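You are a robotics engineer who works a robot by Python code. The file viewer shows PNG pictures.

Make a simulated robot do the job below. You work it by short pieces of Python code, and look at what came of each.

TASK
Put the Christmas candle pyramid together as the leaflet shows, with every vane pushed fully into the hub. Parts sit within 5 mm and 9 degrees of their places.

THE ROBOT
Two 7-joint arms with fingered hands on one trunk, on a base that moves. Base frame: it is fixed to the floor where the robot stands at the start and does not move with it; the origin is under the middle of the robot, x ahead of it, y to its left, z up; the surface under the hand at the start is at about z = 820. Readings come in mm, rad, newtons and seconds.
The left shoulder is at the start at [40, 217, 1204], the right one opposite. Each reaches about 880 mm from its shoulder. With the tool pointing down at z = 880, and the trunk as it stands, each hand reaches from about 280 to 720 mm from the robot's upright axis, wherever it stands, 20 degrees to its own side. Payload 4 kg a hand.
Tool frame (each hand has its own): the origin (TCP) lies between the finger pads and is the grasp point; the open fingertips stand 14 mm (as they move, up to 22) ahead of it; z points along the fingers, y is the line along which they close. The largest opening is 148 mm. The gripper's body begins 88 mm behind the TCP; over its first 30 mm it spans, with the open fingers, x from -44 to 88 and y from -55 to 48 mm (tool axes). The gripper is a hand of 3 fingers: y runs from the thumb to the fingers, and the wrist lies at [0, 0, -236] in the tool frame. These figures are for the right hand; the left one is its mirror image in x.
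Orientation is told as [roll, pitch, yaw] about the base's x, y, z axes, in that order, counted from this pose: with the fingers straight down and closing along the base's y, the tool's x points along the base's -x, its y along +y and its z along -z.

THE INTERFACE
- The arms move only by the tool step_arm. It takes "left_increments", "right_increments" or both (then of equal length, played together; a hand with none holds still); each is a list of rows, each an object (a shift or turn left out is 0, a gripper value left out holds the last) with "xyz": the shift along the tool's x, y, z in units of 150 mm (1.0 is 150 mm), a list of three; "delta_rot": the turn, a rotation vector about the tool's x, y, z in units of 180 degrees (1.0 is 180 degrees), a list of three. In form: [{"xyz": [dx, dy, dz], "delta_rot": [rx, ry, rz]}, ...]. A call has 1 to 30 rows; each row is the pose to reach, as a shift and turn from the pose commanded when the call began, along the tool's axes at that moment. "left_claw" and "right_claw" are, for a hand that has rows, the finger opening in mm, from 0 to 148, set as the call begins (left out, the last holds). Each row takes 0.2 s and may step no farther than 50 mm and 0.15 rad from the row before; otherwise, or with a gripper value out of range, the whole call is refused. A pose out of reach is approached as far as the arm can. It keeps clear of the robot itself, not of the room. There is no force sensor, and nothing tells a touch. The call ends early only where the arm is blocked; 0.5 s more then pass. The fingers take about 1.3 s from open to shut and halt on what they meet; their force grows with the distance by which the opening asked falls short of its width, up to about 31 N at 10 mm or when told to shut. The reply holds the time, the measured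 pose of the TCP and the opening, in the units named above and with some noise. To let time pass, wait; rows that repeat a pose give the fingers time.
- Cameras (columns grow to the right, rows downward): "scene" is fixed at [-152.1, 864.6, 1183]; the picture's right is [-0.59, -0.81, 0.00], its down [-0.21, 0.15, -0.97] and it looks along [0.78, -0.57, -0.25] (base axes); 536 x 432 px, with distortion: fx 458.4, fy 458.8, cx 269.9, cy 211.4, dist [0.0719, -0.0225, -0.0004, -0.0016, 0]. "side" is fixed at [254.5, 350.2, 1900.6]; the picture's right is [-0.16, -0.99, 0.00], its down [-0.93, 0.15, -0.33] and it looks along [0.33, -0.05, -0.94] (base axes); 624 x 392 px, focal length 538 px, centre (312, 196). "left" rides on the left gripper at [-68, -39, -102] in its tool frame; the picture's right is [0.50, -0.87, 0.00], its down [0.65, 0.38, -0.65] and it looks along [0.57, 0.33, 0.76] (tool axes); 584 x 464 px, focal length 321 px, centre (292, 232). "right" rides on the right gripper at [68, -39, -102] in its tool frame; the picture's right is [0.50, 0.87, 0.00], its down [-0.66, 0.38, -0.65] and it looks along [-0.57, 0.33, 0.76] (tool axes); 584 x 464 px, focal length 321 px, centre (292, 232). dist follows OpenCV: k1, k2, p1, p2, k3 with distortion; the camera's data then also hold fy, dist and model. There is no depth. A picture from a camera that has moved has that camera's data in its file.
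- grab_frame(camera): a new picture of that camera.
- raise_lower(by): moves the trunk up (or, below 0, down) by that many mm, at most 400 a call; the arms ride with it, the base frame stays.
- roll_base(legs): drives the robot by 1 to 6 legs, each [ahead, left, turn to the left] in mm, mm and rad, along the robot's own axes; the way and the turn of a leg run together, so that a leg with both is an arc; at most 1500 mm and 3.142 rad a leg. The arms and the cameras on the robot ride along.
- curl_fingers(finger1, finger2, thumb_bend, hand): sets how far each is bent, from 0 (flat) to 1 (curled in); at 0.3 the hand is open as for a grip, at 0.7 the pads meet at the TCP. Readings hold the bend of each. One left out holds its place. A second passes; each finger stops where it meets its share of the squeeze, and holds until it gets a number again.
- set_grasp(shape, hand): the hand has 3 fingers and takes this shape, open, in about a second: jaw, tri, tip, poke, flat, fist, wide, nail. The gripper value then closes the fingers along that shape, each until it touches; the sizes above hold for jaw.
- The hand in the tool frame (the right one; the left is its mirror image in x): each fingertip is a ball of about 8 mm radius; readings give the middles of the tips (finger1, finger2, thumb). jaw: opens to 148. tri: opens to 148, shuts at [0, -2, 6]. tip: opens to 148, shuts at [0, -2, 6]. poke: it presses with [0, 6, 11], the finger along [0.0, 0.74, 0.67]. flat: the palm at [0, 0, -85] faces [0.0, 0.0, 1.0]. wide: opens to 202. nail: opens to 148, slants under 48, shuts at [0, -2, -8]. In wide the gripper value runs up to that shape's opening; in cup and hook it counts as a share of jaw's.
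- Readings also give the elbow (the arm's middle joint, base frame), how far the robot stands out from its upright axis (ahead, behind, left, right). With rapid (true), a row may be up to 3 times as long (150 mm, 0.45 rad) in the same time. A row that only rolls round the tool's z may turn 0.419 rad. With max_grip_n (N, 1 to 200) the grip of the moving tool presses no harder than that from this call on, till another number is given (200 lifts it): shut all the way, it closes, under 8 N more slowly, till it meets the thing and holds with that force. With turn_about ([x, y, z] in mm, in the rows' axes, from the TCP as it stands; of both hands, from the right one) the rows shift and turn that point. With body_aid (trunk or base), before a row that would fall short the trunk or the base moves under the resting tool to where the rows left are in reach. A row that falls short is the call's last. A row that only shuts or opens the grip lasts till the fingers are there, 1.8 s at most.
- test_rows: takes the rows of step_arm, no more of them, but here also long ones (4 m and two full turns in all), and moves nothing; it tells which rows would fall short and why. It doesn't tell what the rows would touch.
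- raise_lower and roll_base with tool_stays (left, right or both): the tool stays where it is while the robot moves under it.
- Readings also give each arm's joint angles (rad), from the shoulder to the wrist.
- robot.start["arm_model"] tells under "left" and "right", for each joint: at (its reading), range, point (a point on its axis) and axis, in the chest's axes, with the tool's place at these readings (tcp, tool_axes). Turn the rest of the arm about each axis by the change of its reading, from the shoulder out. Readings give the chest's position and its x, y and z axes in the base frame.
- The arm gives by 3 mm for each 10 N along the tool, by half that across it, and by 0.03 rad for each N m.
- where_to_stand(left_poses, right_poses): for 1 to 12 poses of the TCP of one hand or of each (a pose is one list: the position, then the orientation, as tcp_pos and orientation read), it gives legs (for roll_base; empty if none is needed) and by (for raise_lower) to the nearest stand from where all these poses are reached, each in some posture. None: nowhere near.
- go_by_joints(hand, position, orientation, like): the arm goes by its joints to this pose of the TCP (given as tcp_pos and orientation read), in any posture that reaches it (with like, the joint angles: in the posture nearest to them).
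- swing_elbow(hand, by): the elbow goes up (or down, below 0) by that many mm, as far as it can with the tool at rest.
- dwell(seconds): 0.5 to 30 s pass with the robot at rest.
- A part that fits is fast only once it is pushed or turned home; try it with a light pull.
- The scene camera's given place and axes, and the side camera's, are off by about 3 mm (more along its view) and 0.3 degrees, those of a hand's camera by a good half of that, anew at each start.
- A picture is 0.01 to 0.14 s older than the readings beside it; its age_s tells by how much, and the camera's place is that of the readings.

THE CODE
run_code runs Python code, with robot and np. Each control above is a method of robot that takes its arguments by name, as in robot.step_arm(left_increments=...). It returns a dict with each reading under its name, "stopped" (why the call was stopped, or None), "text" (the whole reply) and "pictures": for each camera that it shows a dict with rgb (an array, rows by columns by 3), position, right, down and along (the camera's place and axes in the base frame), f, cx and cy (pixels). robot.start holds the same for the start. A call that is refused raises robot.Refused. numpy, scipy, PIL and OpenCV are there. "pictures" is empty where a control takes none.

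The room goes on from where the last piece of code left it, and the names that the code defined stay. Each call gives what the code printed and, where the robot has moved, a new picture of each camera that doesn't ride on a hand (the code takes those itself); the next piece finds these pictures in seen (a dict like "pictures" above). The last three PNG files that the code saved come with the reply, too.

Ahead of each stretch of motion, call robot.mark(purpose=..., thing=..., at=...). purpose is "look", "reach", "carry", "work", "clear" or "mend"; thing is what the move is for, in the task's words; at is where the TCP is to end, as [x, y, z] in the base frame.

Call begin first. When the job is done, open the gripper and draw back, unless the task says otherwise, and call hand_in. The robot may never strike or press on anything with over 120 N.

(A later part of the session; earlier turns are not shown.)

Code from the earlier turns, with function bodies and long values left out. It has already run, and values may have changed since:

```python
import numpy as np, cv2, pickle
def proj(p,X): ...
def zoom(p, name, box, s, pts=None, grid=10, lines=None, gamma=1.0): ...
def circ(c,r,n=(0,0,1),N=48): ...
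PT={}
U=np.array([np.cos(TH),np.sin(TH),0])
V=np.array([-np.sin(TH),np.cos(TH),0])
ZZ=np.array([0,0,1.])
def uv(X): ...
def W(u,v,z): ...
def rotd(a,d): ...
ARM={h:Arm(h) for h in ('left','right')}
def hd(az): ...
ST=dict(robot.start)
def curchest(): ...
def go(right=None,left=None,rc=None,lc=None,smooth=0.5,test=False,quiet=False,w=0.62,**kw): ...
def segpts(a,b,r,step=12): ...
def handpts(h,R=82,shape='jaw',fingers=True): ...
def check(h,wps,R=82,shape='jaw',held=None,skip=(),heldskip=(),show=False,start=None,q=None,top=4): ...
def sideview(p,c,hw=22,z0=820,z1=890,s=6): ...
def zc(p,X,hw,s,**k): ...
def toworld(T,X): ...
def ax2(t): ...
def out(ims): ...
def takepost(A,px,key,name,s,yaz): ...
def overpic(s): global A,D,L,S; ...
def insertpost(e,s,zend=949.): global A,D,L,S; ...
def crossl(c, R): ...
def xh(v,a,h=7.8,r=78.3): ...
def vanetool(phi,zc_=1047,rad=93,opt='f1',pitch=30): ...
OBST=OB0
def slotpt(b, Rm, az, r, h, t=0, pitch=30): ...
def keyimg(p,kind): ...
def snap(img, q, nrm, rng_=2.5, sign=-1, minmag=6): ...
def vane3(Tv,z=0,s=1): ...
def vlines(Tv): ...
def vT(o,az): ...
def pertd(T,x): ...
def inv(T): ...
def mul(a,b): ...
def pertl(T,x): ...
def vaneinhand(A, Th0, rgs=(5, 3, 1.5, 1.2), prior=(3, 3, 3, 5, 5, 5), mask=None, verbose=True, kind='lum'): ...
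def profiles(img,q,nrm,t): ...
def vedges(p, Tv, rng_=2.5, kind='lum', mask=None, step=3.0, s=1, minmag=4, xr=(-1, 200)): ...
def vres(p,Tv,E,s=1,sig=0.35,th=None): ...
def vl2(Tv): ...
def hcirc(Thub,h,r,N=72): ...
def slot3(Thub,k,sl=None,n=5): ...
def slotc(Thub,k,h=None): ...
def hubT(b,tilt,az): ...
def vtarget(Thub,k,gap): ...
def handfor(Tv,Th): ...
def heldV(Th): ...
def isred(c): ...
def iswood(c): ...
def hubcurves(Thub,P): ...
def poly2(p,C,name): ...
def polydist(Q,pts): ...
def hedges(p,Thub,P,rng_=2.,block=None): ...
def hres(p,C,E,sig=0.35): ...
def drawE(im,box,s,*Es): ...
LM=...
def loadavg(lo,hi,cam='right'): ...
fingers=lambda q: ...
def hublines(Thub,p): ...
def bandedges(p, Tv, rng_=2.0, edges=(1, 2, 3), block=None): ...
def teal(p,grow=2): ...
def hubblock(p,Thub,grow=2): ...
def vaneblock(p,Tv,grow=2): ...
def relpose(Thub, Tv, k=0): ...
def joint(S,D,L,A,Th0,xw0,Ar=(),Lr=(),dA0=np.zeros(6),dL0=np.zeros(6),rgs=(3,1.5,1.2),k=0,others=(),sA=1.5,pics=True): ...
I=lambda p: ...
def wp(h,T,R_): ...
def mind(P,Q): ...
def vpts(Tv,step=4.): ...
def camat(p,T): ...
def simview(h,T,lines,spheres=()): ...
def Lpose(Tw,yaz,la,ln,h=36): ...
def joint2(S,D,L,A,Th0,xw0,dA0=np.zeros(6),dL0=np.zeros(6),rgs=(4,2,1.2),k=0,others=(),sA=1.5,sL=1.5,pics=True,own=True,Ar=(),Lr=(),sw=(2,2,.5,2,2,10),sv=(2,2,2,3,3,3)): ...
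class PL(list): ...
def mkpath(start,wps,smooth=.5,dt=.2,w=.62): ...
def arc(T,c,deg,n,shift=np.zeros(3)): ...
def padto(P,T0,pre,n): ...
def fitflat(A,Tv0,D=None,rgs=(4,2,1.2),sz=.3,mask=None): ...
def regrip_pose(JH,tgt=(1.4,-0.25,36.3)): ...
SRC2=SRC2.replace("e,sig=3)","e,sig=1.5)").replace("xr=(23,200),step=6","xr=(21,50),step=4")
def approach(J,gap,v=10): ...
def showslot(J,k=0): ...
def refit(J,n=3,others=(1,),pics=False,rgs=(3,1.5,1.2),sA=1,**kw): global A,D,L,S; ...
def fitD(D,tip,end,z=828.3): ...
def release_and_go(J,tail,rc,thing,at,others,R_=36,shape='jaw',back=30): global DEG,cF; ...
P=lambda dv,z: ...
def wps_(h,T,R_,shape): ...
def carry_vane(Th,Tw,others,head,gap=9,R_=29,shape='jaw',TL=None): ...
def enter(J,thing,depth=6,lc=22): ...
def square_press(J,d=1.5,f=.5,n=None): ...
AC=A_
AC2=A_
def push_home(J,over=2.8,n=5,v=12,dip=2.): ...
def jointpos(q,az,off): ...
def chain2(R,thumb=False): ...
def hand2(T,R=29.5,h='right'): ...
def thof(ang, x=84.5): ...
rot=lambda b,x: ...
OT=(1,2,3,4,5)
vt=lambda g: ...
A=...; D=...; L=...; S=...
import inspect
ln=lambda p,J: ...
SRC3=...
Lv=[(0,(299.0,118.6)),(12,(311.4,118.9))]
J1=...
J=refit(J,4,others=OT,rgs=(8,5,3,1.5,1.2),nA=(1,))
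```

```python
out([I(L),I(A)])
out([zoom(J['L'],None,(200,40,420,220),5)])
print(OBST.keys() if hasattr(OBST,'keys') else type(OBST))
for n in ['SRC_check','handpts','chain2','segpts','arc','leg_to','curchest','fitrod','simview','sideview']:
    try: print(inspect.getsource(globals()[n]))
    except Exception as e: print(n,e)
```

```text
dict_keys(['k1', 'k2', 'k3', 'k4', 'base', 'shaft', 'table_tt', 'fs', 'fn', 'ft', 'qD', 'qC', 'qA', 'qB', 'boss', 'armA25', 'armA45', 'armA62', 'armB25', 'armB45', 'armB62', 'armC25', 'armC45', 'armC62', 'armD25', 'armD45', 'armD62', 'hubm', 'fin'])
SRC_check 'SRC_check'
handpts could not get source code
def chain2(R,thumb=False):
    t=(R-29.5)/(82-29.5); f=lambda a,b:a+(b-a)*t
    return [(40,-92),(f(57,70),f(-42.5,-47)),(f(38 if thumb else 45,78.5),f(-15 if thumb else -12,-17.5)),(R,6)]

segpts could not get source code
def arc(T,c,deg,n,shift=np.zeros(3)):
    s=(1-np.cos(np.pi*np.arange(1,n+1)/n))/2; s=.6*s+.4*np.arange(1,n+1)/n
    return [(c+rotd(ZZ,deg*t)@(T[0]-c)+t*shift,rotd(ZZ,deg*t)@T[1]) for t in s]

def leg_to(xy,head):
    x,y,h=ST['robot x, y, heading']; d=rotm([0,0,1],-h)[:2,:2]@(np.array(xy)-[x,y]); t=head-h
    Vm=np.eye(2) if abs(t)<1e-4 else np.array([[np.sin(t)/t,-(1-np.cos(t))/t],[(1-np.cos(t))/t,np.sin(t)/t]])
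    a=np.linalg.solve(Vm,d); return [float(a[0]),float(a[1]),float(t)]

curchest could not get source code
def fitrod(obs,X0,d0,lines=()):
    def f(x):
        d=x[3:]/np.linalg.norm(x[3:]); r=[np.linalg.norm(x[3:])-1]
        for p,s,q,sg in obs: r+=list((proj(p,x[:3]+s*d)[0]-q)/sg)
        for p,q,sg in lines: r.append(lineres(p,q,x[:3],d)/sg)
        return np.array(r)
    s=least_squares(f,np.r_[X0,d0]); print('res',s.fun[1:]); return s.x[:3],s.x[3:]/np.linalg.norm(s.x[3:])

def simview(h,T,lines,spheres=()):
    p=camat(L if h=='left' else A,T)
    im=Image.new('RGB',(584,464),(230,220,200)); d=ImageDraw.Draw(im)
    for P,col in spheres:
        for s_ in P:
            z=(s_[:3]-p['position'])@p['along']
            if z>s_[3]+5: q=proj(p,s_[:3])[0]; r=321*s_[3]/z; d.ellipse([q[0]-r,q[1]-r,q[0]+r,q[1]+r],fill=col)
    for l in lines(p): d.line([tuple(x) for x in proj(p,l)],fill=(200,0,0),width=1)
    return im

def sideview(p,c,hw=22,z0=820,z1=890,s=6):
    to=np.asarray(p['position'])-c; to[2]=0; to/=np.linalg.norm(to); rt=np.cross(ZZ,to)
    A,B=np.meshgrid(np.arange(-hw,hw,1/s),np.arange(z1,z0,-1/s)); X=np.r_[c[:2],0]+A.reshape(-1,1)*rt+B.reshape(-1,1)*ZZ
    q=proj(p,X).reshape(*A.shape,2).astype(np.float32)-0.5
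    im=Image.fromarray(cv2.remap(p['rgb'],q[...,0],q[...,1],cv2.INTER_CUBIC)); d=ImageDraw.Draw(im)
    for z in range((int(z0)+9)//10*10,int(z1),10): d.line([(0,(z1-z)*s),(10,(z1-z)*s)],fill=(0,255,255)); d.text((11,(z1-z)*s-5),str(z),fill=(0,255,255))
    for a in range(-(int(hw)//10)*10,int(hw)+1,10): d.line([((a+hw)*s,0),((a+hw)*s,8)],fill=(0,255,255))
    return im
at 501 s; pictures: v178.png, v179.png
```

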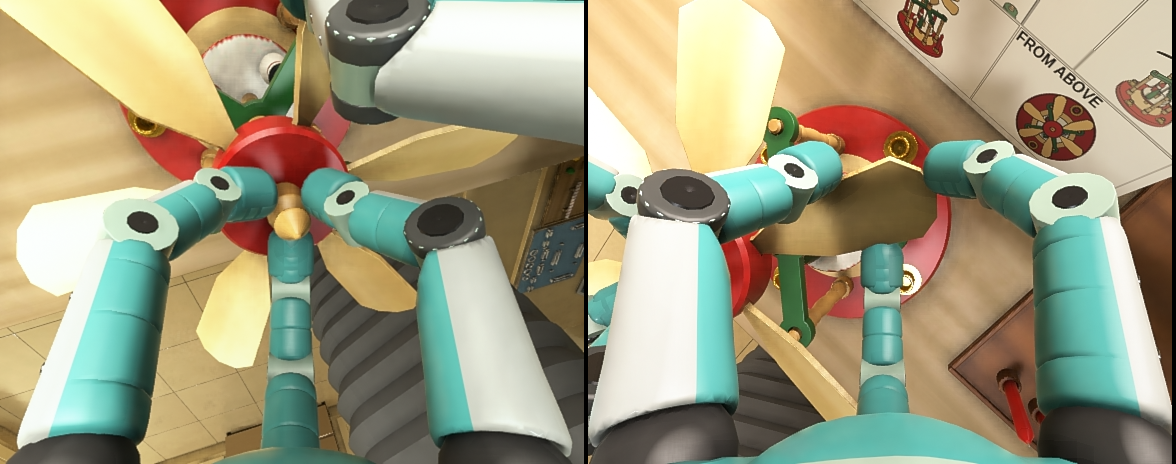

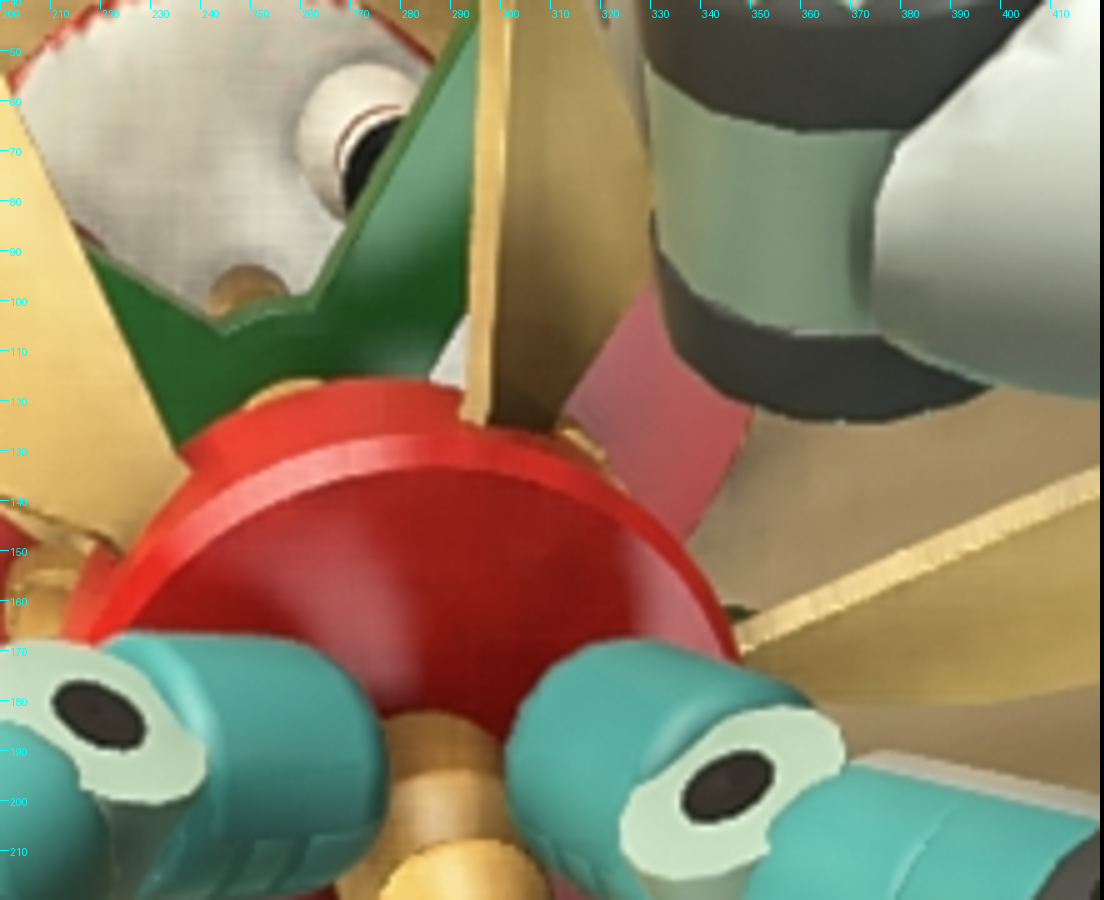

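```python
out([I(AC),I(AC2)])
print(uv(AC['position']),uv(AC2['position']))
K0=[W(587,114.5,870),W(587.5,67.5,870),W(587.5,20,870),W(587.5,-27.5,870)]
out([sideview(p,k,hw=20,z0=820,z1=930,s=6) for p in (AC,AC2) for k in K0])
for j in robot.start['arm_model']['right']['joints'] if 'joints' in robot.start['arm_model']['right'] else []: print(j['range'])
print({k:v for k,v in OBST.items() if k in('k1','base','qA','armA62','hubm')})
print([k for k in PT])
```

```text
[754.65  53.62 988.06] [784.28  25.54 944.21]
{'k1': (587, 115, 8, 924), 'base': (597.2, 376.9, 120, 862), 'qA': (652.5, 319.7, 13, 967), 'armA62': (np.float64(641.4688189684578), np.float64(331.3009323790036), 9, 962), 'hubm': (600, 374.7, 32.5, 1057)}
['bear', 'sA', 'sB', 'sC', 'sD', 'cA', 'cB', 'cC', 'cD', 'p1', 'p2', 'p3', 'p4', 'k1', 'k2', 'k3', 'k4', 'tree', 'snow', 'santa', 'hubtip', 'tt', 'cross', 'x1', 'x2', 'x3', 'x4', 'shA', 'shB', 'collar', 'trayFL', 'trayFR', 'trayBR', 'trayBL', 'v1', 'v2', 'v3', 'v4', 'v5', 'g60', 'g189', 'g303']
at 501 s; pictures: v180.png, v181.png
```

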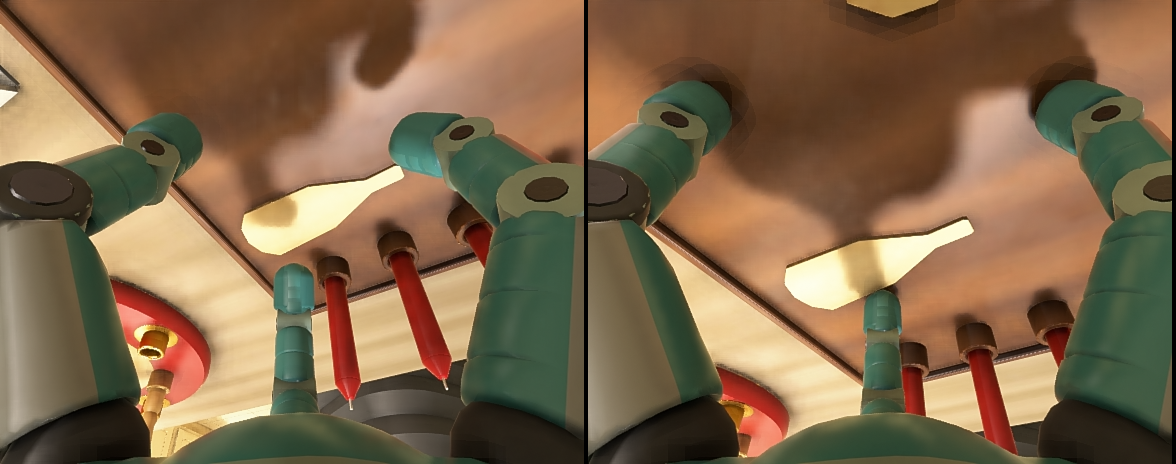

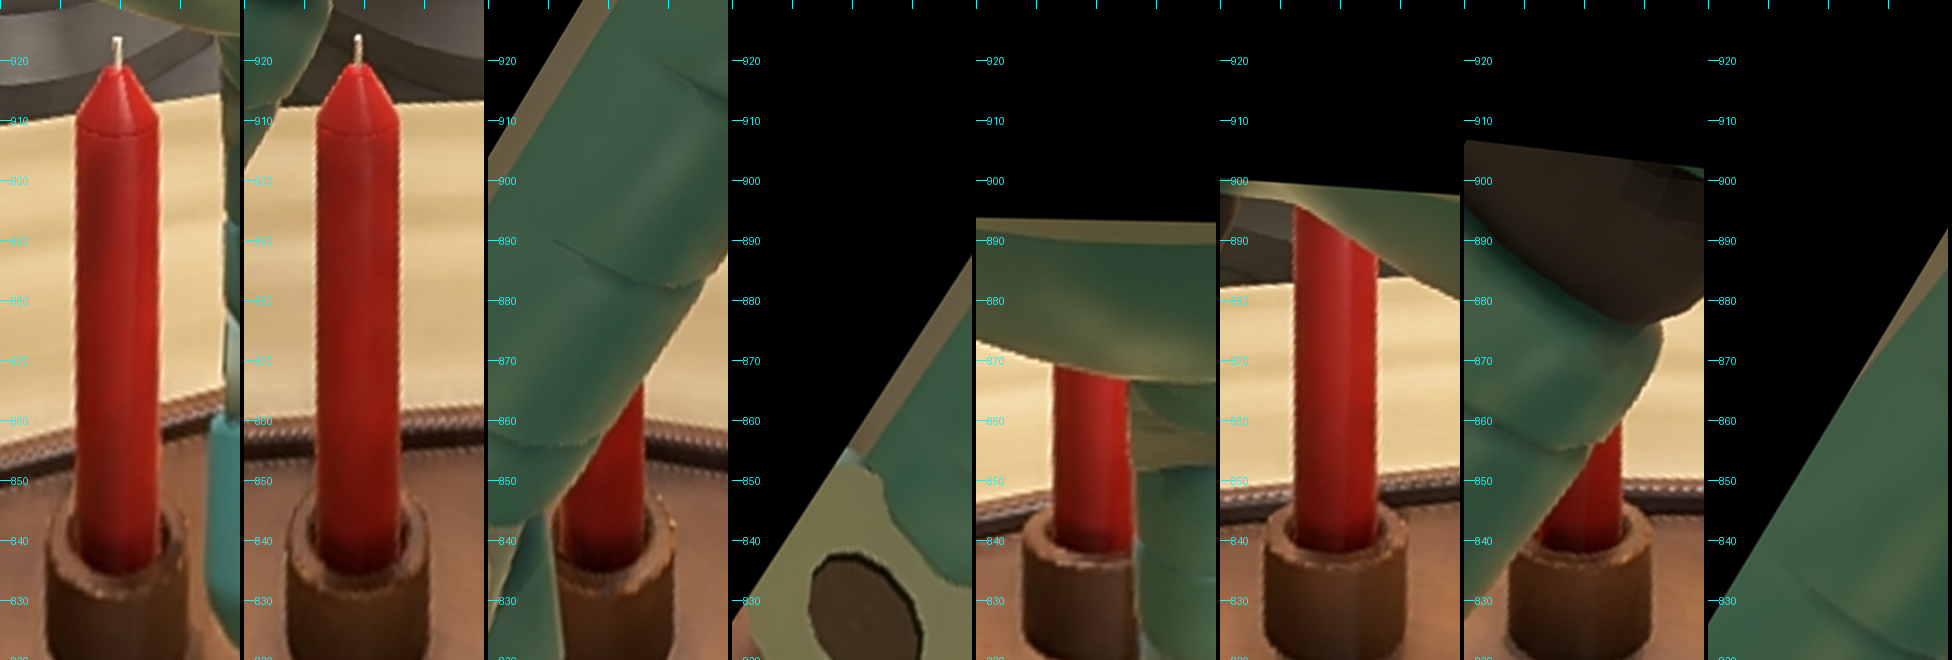

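```python
CUP={n:W(*x,852.8) for n,x in dict(cA=(698.5,373.8),cB=(596.5,276.0),cC=(498.8,378.0),cD=(600.7,475.8)).items()}
def cl(c,rs=(7,8,10),z=852.8): return [circ(np.r_[c[:2],z],r) for r in rs]
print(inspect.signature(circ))
ims=[]
for p,n in ((J['A'],'cA'),(J['A'],'cB'),(J1['L'],'cA'),(AC,'cB')):
    ims+= [zc(p,CUP[n],22,11)]
out(ims)
ims=[]
for p,n in ((J['A'],'cA'),(J['A'],'cB'),(J1['L'],'cA'),(AC,'cB')):
    ims+= [zc(p,CUP[n],22,11,lines=cl(CUP[n],(7.5,10))+cl(CUP[n],(18,),842))]
out(ims)
out([sideview(S,CUP[n],hw=25,z0=825,z1=870,s=9) for n in ('cC','cD','cB')]+[sideview(AC,CUP['cB'],hw=25,z0=825,z1=870,s=9)])
```

```text
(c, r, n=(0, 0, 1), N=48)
at 501 s; pictures: v182.png, v183.png, v184.png
```

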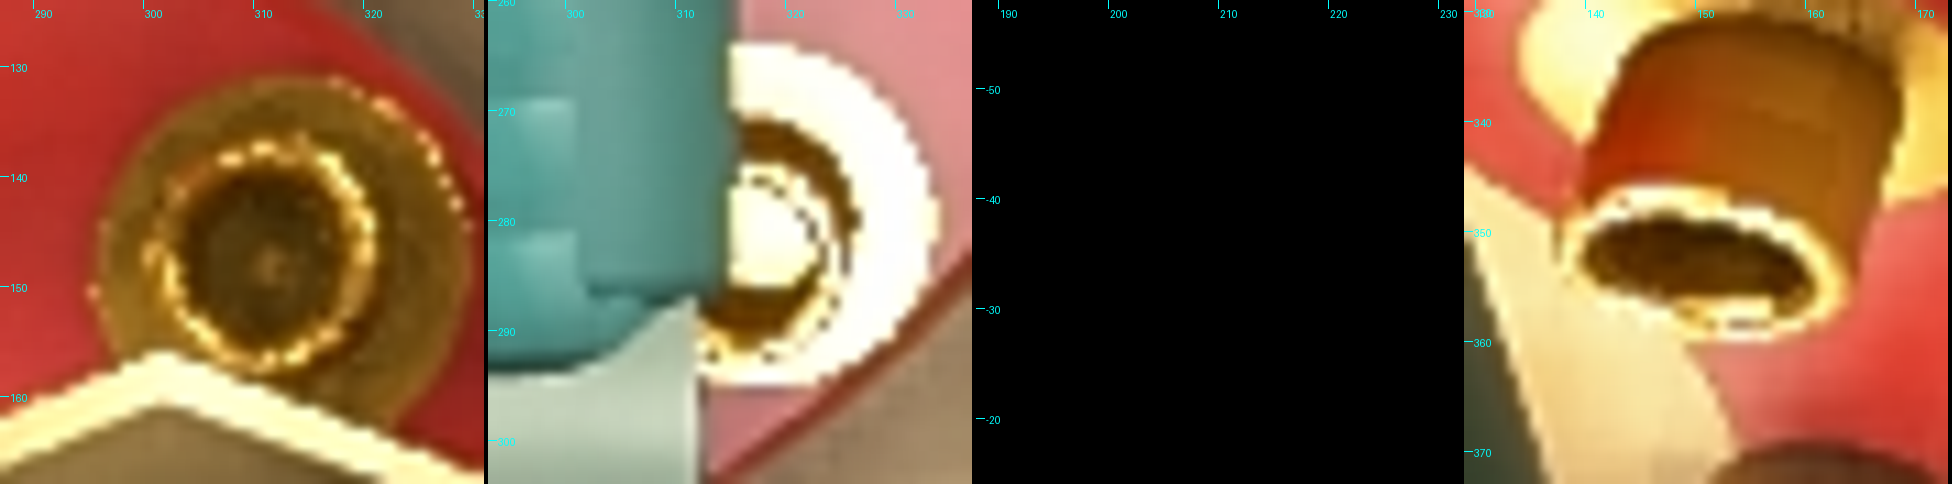

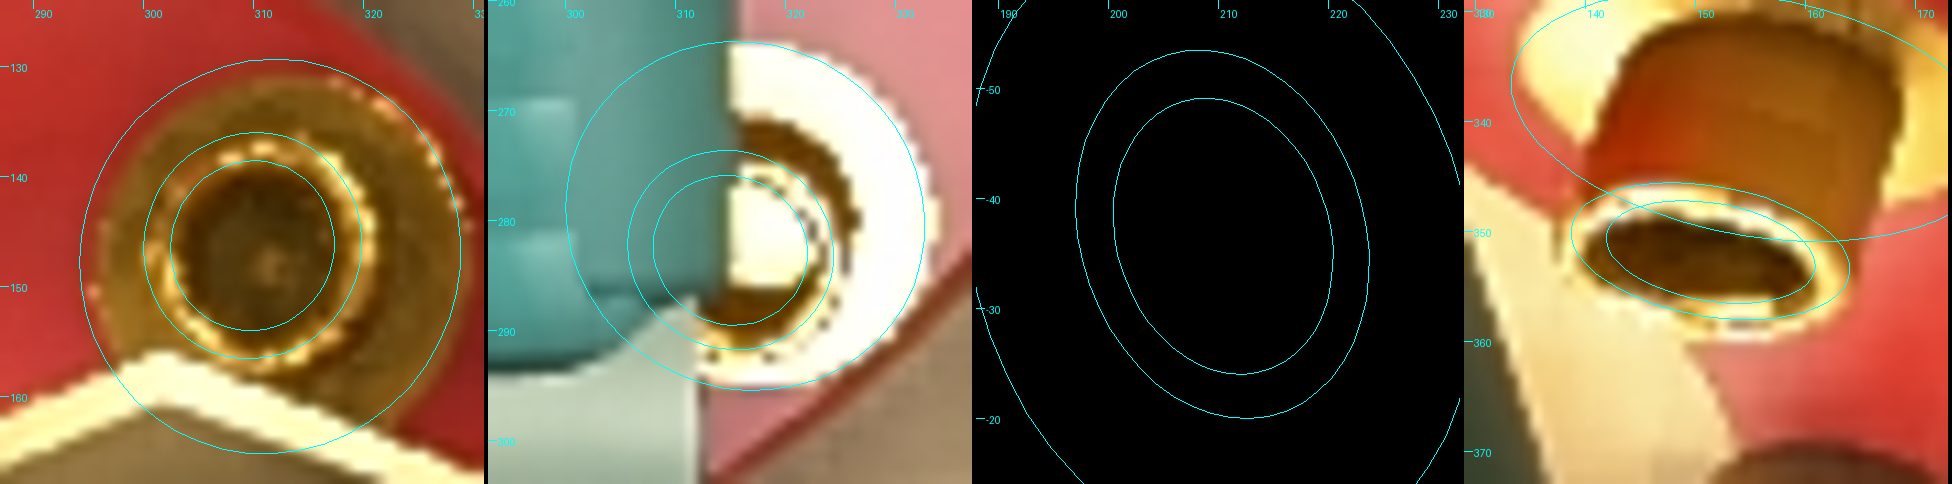

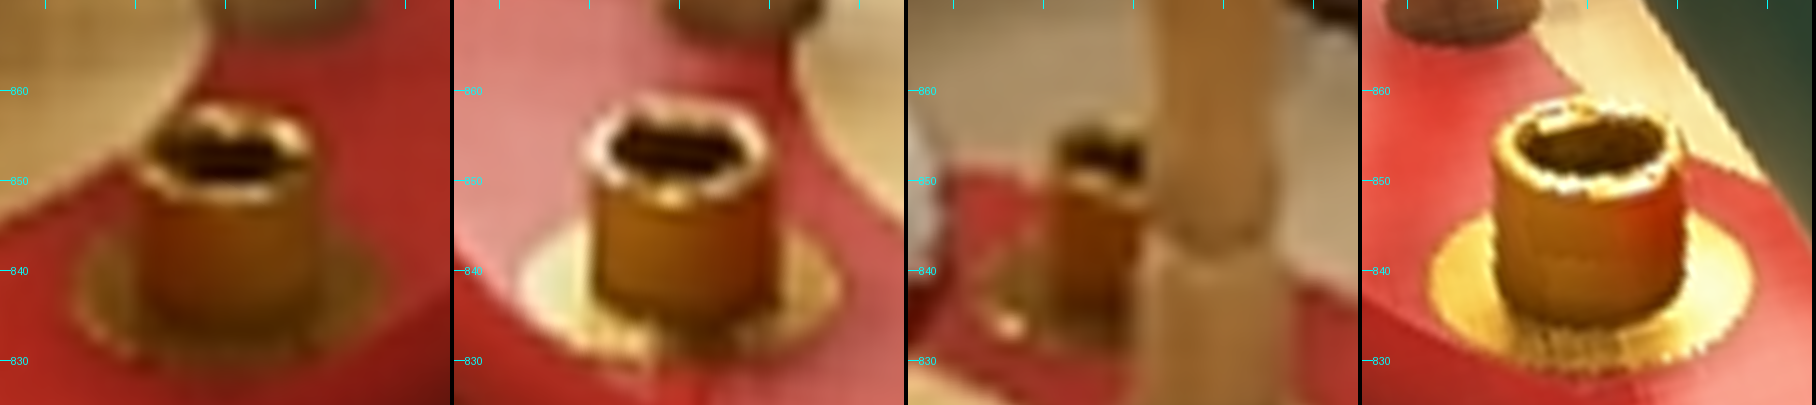

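```python
import types
fs=[(k,str(inspect.signature(v))[:90]) for k,v in list(globals().items()) if isinstance(v,types.FunctionType) and v.__module__ in(None,'__main__',globals().get('__name__'))]
print('; '.join(k+s for k,s in fs))
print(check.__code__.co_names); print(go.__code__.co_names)
print(ST)
print(robot.start['arm_model']['right'])
```

```text
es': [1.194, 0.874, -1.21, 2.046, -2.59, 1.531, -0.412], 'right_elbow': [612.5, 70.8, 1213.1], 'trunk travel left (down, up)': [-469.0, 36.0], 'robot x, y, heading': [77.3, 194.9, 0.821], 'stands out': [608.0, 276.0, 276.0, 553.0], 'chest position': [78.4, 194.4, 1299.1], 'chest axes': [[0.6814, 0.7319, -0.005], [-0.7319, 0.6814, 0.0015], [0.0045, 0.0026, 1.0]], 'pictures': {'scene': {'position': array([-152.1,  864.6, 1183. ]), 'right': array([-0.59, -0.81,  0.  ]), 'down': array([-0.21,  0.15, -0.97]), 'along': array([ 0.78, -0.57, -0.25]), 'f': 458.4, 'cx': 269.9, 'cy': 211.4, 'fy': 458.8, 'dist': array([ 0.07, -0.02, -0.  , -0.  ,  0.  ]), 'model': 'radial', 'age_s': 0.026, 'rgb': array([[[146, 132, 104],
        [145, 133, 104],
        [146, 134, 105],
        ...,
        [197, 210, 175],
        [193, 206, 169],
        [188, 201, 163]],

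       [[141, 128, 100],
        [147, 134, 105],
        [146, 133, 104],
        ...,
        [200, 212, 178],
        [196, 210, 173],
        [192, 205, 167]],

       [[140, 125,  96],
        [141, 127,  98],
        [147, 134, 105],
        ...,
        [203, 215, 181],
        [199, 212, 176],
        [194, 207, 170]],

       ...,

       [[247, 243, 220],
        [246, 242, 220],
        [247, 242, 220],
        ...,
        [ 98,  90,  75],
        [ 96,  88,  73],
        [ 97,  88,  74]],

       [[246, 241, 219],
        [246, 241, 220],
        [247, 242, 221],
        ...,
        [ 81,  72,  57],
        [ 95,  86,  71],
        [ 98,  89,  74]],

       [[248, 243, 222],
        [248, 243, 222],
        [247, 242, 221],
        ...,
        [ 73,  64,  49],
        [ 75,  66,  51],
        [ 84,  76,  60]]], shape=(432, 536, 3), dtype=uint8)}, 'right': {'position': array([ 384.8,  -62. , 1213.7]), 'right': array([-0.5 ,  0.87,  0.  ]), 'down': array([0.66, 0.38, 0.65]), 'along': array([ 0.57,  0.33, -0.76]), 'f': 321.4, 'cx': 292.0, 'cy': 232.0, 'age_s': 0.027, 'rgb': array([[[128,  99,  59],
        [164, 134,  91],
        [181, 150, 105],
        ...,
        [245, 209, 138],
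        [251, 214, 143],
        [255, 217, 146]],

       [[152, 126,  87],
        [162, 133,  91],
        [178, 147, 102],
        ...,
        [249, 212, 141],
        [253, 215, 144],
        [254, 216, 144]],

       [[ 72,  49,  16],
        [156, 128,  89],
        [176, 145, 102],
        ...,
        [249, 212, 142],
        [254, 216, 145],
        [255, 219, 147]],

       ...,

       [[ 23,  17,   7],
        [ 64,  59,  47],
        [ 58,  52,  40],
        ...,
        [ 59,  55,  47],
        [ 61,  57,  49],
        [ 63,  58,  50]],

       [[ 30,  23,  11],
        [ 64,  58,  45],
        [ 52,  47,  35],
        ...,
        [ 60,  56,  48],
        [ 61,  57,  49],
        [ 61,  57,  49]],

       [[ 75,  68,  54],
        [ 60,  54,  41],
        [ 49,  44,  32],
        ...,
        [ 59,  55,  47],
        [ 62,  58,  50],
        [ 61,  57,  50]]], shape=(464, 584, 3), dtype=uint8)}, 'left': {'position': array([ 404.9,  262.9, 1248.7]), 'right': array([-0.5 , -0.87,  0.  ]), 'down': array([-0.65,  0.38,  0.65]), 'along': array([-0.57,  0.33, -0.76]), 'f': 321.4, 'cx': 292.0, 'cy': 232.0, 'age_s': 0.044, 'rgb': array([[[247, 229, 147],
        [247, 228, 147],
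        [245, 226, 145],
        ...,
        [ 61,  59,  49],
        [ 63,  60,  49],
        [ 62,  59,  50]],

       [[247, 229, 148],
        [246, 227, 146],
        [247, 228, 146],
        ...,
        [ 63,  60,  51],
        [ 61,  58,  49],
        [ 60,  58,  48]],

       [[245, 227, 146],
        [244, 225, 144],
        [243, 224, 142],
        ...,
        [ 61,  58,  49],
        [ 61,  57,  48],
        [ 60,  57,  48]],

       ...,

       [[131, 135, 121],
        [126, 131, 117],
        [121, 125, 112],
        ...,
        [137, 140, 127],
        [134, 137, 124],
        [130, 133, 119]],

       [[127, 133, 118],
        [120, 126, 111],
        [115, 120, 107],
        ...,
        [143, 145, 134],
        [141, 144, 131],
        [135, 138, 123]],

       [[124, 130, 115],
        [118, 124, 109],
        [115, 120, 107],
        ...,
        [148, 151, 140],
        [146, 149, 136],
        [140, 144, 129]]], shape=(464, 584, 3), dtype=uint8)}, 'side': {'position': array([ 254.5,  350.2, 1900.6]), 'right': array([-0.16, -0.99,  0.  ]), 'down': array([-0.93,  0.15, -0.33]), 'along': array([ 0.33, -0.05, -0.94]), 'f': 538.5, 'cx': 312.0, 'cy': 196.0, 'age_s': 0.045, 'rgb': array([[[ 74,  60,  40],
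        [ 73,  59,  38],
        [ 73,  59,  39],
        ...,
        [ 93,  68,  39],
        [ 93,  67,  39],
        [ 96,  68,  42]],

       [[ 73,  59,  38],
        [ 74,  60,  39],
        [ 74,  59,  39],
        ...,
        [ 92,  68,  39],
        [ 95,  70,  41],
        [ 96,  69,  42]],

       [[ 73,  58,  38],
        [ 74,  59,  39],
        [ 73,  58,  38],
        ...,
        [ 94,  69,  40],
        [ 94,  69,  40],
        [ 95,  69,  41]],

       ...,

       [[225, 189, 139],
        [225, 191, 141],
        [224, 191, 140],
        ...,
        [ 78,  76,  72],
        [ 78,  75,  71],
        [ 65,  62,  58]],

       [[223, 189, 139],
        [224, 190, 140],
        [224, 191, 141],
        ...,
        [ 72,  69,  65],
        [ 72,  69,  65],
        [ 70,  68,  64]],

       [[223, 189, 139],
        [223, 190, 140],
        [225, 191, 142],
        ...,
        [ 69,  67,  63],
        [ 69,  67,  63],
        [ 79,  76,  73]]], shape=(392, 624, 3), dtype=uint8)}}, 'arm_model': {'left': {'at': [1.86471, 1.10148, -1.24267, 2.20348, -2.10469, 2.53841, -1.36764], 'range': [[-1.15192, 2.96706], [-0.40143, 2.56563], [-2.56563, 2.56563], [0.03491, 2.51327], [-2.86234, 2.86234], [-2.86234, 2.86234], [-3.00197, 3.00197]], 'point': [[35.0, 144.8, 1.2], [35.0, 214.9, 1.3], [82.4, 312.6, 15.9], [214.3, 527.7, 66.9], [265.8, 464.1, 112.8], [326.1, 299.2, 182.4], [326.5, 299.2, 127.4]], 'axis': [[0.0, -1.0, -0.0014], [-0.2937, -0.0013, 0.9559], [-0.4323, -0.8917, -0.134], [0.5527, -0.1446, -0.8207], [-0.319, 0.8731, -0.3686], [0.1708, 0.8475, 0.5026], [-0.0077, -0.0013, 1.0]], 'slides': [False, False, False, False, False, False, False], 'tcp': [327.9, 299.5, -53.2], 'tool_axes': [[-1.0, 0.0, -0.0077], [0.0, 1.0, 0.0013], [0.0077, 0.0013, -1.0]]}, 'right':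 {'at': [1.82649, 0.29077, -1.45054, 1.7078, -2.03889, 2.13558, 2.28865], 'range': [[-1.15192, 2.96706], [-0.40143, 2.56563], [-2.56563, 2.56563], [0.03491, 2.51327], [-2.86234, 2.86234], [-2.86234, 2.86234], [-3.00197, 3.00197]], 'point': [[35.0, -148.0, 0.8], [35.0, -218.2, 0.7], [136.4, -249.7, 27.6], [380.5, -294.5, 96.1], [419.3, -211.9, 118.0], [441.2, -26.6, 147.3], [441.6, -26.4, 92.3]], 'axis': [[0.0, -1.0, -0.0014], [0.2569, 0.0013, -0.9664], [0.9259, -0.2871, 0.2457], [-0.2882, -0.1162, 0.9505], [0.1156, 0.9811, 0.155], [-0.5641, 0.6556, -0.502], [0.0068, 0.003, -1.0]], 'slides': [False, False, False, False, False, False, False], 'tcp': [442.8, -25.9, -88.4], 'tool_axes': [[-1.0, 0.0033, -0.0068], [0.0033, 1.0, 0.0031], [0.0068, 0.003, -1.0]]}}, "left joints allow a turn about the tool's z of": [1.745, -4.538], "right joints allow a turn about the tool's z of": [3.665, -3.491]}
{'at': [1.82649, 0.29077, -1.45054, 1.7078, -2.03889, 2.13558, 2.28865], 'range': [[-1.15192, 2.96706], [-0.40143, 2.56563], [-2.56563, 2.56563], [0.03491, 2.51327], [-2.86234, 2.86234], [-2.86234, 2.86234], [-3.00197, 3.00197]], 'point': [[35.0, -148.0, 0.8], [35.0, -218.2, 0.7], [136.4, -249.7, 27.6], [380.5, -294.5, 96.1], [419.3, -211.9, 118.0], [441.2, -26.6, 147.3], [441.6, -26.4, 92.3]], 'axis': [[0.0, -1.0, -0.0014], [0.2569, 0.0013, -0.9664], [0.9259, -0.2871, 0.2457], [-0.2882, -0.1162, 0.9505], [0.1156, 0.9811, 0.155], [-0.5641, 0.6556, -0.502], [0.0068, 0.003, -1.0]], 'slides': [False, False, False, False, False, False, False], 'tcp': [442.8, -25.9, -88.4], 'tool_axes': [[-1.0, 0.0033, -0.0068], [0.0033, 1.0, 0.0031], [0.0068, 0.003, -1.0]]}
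at 501 s; pictures: none, as the robot has not moved
```

```python
print('; '.join(k+s[:60] for k,s in fs)[:9000])
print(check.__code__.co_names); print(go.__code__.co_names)
print({k:v for k,v in ST.items() if k not in('pictures','text','start','arm_model') and len(str(v))<200})
```

```text
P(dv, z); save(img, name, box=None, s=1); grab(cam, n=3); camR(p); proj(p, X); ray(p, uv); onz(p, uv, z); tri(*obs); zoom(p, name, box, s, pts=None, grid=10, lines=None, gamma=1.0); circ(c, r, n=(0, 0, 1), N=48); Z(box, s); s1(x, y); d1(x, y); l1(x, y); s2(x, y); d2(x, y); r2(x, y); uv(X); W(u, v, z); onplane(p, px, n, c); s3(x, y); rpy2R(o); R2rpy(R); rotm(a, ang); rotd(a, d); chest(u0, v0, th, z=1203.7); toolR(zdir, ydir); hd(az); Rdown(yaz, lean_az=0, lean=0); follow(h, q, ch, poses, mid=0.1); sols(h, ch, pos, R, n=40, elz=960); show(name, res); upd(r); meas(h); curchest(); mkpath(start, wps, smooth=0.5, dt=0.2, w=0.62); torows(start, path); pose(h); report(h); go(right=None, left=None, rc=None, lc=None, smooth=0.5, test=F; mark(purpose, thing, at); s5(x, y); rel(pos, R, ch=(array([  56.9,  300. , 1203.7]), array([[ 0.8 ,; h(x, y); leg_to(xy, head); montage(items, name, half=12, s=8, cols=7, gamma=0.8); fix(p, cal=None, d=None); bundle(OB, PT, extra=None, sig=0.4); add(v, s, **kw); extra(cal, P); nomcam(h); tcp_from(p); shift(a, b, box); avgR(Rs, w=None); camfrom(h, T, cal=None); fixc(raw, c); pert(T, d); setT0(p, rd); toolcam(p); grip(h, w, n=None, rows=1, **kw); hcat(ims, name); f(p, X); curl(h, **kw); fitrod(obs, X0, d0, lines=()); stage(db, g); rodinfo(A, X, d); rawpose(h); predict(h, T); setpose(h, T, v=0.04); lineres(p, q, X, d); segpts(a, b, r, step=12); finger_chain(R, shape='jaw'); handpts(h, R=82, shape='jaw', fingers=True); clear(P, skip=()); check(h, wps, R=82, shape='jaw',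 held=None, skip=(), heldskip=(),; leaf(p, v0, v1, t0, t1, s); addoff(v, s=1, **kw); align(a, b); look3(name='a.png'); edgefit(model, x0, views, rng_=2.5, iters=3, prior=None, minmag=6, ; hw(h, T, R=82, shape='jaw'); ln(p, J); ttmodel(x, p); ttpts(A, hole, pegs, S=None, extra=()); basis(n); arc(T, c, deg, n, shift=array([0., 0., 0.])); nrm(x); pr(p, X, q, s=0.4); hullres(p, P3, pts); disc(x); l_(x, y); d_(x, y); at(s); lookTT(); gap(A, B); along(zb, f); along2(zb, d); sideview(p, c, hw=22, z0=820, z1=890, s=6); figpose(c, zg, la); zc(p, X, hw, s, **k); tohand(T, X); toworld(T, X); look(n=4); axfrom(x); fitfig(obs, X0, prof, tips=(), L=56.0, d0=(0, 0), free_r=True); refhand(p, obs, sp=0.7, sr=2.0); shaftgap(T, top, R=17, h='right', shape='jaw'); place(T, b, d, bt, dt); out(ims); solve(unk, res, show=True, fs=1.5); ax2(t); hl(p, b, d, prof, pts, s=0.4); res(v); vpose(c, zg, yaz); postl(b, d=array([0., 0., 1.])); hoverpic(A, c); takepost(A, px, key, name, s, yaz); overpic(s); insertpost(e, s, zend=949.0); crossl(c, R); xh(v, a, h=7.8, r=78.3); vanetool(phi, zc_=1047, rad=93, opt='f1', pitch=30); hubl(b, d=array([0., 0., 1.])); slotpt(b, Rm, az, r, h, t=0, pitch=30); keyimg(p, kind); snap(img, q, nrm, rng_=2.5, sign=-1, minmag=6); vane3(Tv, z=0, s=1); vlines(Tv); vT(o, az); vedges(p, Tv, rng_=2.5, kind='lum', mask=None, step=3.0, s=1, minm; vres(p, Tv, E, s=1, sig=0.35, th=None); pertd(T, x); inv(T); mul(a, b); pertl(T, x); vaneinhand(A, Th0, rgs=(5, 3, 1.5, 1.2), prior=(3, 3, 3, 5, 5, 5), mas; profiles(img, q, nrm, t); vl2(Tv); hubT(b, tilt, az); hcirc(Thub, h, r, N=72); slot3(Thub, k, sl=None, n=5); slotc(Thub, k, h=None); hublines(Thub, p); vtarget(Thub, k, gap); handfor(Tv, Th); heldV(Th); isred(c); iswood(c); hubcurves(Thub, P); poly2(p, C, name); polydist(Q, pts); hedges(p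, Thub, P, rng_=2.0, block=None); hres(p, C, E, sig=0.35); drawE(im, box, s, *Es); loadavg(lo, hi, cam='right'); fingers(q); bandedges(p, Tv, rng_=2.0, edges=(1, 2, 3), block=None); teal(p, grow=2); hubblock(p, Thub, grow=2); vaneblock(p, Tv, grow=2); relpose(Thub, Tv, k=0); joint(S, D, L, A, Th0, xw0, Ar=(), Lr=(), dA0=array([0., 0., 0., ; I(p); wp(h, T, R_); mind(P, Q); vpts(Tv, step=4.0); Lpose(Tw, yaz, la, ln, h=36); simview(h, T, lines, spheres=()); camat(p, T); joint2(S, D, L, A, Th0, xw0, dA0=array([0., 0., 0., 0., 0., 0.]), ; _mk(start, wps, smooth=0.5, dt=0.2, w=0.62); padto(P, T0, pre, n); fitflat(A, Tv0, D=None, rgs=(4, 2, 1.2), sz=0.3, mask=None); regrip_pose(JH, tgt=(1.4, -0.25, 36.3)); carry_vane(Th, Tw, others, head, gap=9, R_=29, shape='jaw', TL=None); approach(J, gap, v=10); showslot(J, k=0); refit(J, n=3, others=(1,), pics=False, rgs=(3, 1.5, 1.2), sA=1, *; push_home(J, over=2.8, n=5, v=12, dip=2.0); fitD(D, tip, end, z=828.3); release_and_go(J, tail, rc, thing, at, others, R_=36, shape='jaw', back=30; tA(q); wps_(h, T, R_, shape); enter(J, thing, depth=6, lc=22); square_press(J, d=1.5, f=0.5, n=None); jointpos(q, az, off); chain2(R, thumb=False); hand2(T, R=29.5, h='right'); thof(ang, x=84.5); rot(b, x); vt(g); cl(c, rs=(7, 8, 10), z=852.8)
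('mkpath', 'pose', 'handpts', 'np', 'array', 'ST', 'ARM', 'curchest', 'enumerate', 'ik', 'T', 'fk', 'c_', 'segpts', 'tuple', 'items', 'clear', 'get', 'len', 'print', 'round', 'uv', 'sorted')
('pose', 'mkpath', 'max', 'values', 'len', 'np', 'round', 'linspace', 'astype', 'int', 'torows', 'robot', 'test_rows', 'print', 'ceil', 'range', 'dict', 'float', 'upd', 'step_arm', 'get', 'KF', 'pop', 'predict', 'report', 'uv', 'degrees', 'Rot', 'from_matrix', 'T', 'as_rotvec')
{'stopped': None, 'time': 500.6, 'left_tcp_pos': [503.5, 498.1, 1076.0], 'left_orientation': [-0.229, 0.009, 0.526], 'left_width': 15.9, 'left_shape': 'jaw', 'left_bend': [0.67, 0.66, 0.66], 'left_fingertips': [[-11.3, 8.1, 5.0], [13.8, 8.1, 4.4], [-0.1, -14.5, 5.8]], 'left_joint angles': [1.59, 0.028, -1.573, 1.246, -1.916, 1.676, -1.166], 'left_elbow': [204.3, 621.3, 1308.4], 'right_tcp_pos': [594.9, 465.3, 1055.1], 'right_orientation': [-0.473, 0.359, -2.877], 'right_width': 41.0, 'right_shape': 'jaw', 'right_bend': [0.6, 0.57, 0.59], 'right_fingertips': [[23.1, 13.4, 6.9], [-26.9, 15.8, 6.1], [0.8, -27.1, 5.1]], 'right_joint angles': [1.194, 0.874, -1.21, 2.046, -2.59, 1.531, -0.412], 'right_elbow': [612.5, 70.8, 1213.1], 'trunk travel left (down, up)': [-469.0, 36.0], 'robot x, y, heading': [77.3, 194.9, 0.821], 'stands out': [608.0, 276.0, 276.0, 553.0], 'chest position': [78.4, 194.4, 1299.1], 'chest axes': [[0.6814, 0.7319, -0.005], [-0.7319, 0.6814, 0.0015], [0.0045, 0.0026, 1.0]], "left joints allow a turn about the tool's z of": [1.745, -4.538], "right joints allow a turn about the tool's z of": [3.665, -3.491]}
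at 501 s; pictures: none, as the robot has not moved
```

```python
a=ARM['right']; print(type(a),[x for x in dir(a) if not x.startswith('_')])
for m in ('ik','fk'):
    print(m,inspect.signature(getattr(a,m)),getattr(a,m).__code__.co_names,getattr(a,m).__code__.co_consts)
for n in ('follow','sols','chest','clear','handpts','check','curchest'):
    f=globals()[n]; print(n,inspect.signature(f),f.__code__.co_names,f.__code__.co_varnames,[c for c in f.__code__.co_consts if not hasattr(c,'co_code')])
print(handpts('right',30,'jaw',False).round())
ch=curchest(); print(ch); print(a.fk(np.array(ST['right_joint angles'])))
```

```text
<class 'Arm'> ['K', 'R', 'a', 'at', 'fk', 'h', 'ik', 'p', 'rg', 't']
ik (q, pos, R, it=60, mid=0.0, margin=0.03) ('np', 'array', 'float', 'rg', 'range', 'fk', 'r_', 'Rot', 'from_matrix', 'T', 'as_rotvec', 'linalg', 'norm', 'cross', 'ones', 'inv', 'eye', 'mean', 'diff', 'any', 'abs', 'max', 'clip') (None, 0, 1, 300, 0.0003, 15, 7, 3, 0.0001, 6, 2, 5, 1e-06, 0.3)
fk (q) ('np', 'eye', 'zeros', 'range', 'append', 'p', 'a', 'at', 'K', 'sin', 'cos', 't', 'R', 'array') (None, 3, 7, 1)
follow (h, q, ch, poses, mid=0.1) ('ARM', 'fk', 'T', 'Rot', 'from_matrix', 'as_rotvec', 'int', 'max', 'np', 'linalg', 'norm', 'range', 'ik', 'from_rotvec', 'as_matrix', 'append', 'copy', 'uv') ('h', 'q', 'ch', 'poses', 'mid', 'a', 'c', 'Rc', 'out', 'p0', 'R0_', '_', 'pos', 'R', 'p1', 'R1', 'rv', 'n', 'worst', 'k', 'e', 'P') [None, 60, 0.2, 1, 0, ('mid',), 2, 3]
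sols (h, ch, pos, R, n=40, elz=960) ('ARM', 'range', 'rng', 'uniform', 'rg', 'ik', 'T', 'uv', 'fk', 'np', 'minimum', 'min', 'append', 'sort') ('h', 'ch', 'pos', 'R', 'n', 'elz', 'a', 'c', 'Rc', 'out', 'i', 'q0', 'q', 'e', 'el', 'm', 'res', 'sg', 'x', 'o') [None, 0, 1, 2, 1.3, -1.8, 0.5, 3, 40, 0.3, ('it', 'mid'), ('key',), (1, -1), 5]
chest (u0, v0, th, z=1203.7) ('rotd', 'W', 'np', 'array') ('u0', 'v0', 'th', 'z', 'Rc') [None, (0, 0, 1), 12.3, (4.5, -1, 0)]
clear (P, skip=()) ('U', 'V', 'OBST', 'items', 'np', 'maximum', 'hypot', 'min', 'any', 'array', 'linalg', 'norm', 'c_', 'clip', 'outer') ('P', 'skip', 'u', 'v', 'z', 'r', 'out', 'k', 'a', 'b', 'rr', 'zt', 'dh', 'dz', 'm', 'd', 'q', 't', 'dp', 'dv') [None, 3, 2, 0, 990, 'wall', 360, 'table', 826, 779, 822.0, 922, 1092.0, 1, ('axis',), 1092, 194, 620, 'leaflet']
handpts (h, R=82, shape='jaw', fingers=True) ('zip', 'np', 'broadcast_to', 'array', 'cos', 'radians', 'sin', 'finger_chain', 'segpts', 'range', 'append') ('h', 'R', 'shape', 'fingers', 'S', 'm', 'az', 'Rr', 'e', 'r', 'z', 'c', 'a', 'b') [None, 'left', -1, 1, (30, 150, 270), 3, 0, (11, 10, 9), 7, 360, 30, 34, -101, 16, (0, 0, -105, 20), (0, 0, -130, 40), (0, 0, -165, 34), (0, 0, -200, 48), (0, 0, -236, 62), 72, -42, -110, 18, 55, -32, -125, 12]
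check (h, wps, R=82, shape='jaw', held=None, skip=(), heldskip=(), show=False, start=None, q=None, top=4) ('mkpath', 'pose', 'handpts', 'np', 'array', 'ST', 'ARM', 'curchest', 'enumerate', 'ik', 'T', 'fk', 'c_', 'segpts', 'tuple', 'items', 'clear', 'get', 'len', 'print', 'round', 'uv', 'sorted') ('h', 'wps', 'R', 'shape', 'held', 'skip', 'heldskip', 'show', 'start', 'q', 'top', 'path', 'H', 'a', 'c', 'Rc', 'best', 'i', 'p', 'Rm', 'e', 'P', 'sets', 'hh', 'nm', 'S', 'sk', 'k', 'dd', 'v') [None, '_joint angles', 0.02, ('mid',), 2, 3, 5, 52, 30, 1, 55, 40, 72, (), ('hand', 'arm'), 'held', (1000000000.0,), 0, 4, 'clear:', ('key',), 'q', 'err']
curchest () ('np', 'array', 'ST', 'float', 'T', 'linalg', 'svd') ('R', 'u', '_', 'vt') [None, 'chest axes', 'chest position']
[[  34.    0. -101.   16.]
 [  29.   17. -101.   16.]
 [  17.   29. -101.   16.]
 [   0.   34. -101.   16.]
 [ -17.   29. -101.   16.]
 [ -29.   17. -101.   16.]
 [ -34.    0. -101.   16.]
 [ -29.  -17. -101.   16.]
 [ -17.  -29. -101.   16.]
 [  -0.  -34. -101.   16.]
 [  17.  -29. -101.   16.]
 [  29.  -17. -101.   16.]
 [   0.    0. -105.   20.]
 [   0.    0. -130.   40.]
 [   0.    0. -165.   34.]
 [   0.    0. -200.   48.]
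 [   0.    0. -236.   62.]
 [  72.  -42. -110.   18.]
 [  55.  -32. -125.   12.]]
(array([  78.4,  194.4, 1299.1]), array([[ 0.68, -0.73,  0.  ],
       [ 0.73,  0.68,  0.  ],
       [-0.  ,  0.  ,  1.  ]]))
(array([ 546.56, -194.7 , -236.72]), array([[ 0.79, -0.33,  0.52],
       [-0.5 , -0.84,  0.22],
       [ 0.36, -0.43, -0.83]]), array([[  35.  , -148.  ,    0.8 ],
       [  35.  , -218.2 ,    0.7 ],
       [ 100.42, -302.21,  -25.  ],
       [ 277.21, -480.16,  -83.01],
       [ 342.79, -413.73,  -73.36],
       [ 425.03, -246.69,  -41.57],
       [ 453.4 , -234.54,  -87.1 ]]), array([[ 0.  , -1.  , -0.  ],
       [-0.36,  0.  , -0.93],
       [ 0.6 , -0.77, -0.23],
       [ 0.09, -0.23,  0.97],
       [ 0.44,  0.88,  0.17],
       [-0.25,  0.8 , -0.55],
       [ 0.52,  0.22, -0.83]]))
at 501 s; pictures: none, as the robot has not moved
```

```python
def Rside(h,a,th,roll=0):
    t=np.radians(th); z=hd(a)*np.sin(t)-ZZ*np.cos(t); up=hd(a)*np.cos(t)+ZZ*np.sin(t); x=up if h=='right' else -up
    return np.array([x,np.cross(z,x),z]).T@rotd([0,0,1],roll if h=='right' else -roll)
def single(h,roll):  # tool-frame unit vector toward the lone finger
    az={0:270,60:30}[roll]; return np.array([(1 if h=='right' else -1)*np.cos(np.radians(az)),np.sin(np.radians(az)),0])
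def gpose(h,X,a,th,roll=0,off=None,deep=0):
    R=Rside(h,a,th,roll); off=4.3*np.sin(np.radians(th))**2 if off is None else off
    return (np.array(X,float)-R@(single(h,roll)*off+[0,0,6-deep]),R)
SP=dict(A=(652.5,319.7),B=(542.4,322),C=(544.7,432.2),D=(654.8,429.8))
KC=dict(k1=(587,114.5),k2=(587.5,67.5),k3=(587.5,20),k4=(587.5,-27.5))
CY={}  # name: u,v,r,z0,z1
for n,(u,v) in SP.items():
    CY['post'+n]=(u,v,9.5,839,967); CY['sock'+n]=(u,v,13,839,860); CY['xend'+n]=(u,v,14,952,963)
    for f_ in(.3,.5,.7): CY['arm%s%d'%(n,f_*10)]=(598.6+f_*(u-598.6),375.9+f_*(v-375.9),10,952,963)
CY['vanes']=(598.6,375.9,124,1019,1071); CY['fin']=(598.6,375.9,12,1050,1090); CY['base']=(598.6,375.9,120,820,839); CY['figs']=(598.6,375.9,56,839,935)
for n in CUP: CY[n]=(*uv(CUP[n])[:2],10.5,839,853.5)
for n,(u,v) in KC.items(): CY[n]=(u,v,7,826,924); CY['h'+n]=(u,v,12,825,842)
for i,v in enumerate((-96,-143,-190,-237)): CY['hp%d'%i]=(588,v,13,825,846)
def clr(P,skip=()):
    u,v,z,r=P[:,:3]@U,P[:,:3]@V,P[:,2],P[:,3]; o={}
    for n,(a,b,rr,z0,z1) in CY.items():
        if n in skip: continue
        dh=np.hypot(u-a,v-b)-rr; dz=np.maximum(z-z1,z0-z); o[n]=(np.where((dh<0)&(dz<0),np.maximum(dh,dz),np.hypot(np.maximum(dh,0),np.maximum(dz,0)))-r).min()
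    o['table']=(np.hypot(np.maximum(z-np.where((v<175)&(u>520),831,820),0),np.maximum(360-u,0))-r).min(); o['wall']=(990-u-r).min()
    d=np.array([143,270.]); q=np.c_[u-779,z-822]; t=np.clip(q@d/(d@d),0,1); o['leaflet']=(np.hypot(np.linalg.norm(q-np.outer(t,d),axis=1),np.maximum(0,np.maximum(194-v,v-620)))-r).min()
    return o
def armpts(h,q,ch):
    P=ARM[h].fk(q)[2]@ch[1].T+ch[0]; return np.array(segpts(P[3],P[5],50,30)+segpts(P[1],P[3],55,40)+[np.r_[P[3],72]]),P
def trace(h,path,q=None,ch=None,R=24,skip=(),held=None,hskip=(),top=5,dz=None,quiet=False):
    q=np.array(ST[h+'_joint angles'] if q is None else q); c0,Rc=ch or curchest(); best={}; we=0; Q=[]
    for i,T in enumerate(path):
        c=c0+(ZZ*dz[i] if dz is not None else 0); q,e=ARM[h].ik(q,Rc.T@(T[0]-c),Rc.T@T[1],mid=.02); we=max(we,e); Q.append(q)
        AP,P=armpts(h,q,(c,Rc)); sets=[('hand',hand2(T,R,h),skip),('arm',AP,())]+([('held',np.c_[toworld(T,held[:,:3]),held[:,3]],hskip)] if held is not None else [])
        for nm,S_,sk in sets:
            for k,d in clr(S_,sk).items():
                if d<best.get((nm,k),(1e9,))[0]: best[nm,k]=(d,i)
            if nm!='held':
                m=S_[:,2]<c[2]-60; d=(np.hypot(*(S_[m,:2]-c[:2]).T)-S_[m,3]).min()-135 if m.any() else 1e3
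                if nm=='hand' and d<best.get((nm,'column'),(1e9,))[0]: best[nm,'column']=(d,i)
    if not quiet: print(h,'clear:',[(a+':'+b,round(float(d)),i) for (a,b),(d,i) in sorted(best.items(),key=lambda x:x[1][0])[:top]],'q',q.round(2),'el',uv(P[3]).round(),'err',round(float(we),1))
    return Q
print(uv(curchest()[0]))
for h,n,a,th,roll in [('right','cA',112,75,60),('right','cA',115,72,60),('right','cA',118,70,60),('right','cB',80,80,0),('right','cB',80,80,60),('left','cD',-45,80,0),('left','cC',-25,80,0)]:
    for R_ in (17.5,25):
        T=gpose(h,np.r_[CUP[n][:2],900],a,th,roll); o=clr(hand2(T,R_,h)); print(h,n,a,th,roll,R_,[(k,round(float(v))) for k,v in sorted(o.items(),key=lambda x:x[1])[:5]])
```

```text
[ 118.01  173.24 1299.1 ]
right cA 112 75 60 17.5 [('xendA', 7), ('postA', 11), ('leaflet', 12), ('sockA', 16), ('base', 17)]
right cA 112 75 60 25 [('xendA', 6), ('postA', 10), ('leaflet', 12), ('sockA', 14), ('base', 16)]
right cA 115 72 60 17.5 [('leaflet', 5), ('xendA', 9), ('postA', 13), ('sockA', 20), ('base', 20)]
right cA 115 72 60 25 [('leaflet', 5), ('xendA', 8), ('postA', 12), ('figs', 17), ('sockA', 17)]
right cA 118 70 60 17.5 [('leaflet', -2), ('xendA', 10), ('postA', 15), ('cA', 21), ('figs', 21)]
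right cA 118 70 60 25 [('leaflet', -2), ('xendA', 9), ('postA', 14), ('figs', 17), ('cA', 18)]
right cB 80 80 0 17.5 [('k3', -29), ('k2', -28), ('k1', -23), ('k4', 7), ('cB', 18)]
right cB 80 80 0 25 [('k3', -29), ('k2', -28), ('k1', -23), ('k4', 7), ('cB', 15)]
right cB 80 80 60 17.5 [('k3', -22), ('k2', -21), ('k1', -16), ('k4', 12), ('cB', 18)]
right cB 80 80 60 25 [('k3', -22), ('k2', -21), ('k1', -16), ('k4', 12), ('cB', 15)]
left cD -45 80 0 17.5 [('cD', 18), ('postC', 22), ('base', 24), ('figs', 26), ('table', 31)]
left cD -45 80 0 25 [('cD', 15), ('postC', 19), ('figs', 21), ('base', 22), ('table', 30)]
left cC -25 80 0 17.5 [('cC', 18), ('base', 19), ('figs', 28), ('table', 31), ('xendC', 34)]
left cC -25 80 0 25 [('cC', 15), ('base', 17), ('figs', 26), ('table', 30), ('xendC', 31)]
at 501 s; pictures: none, as the robot has not moved
```

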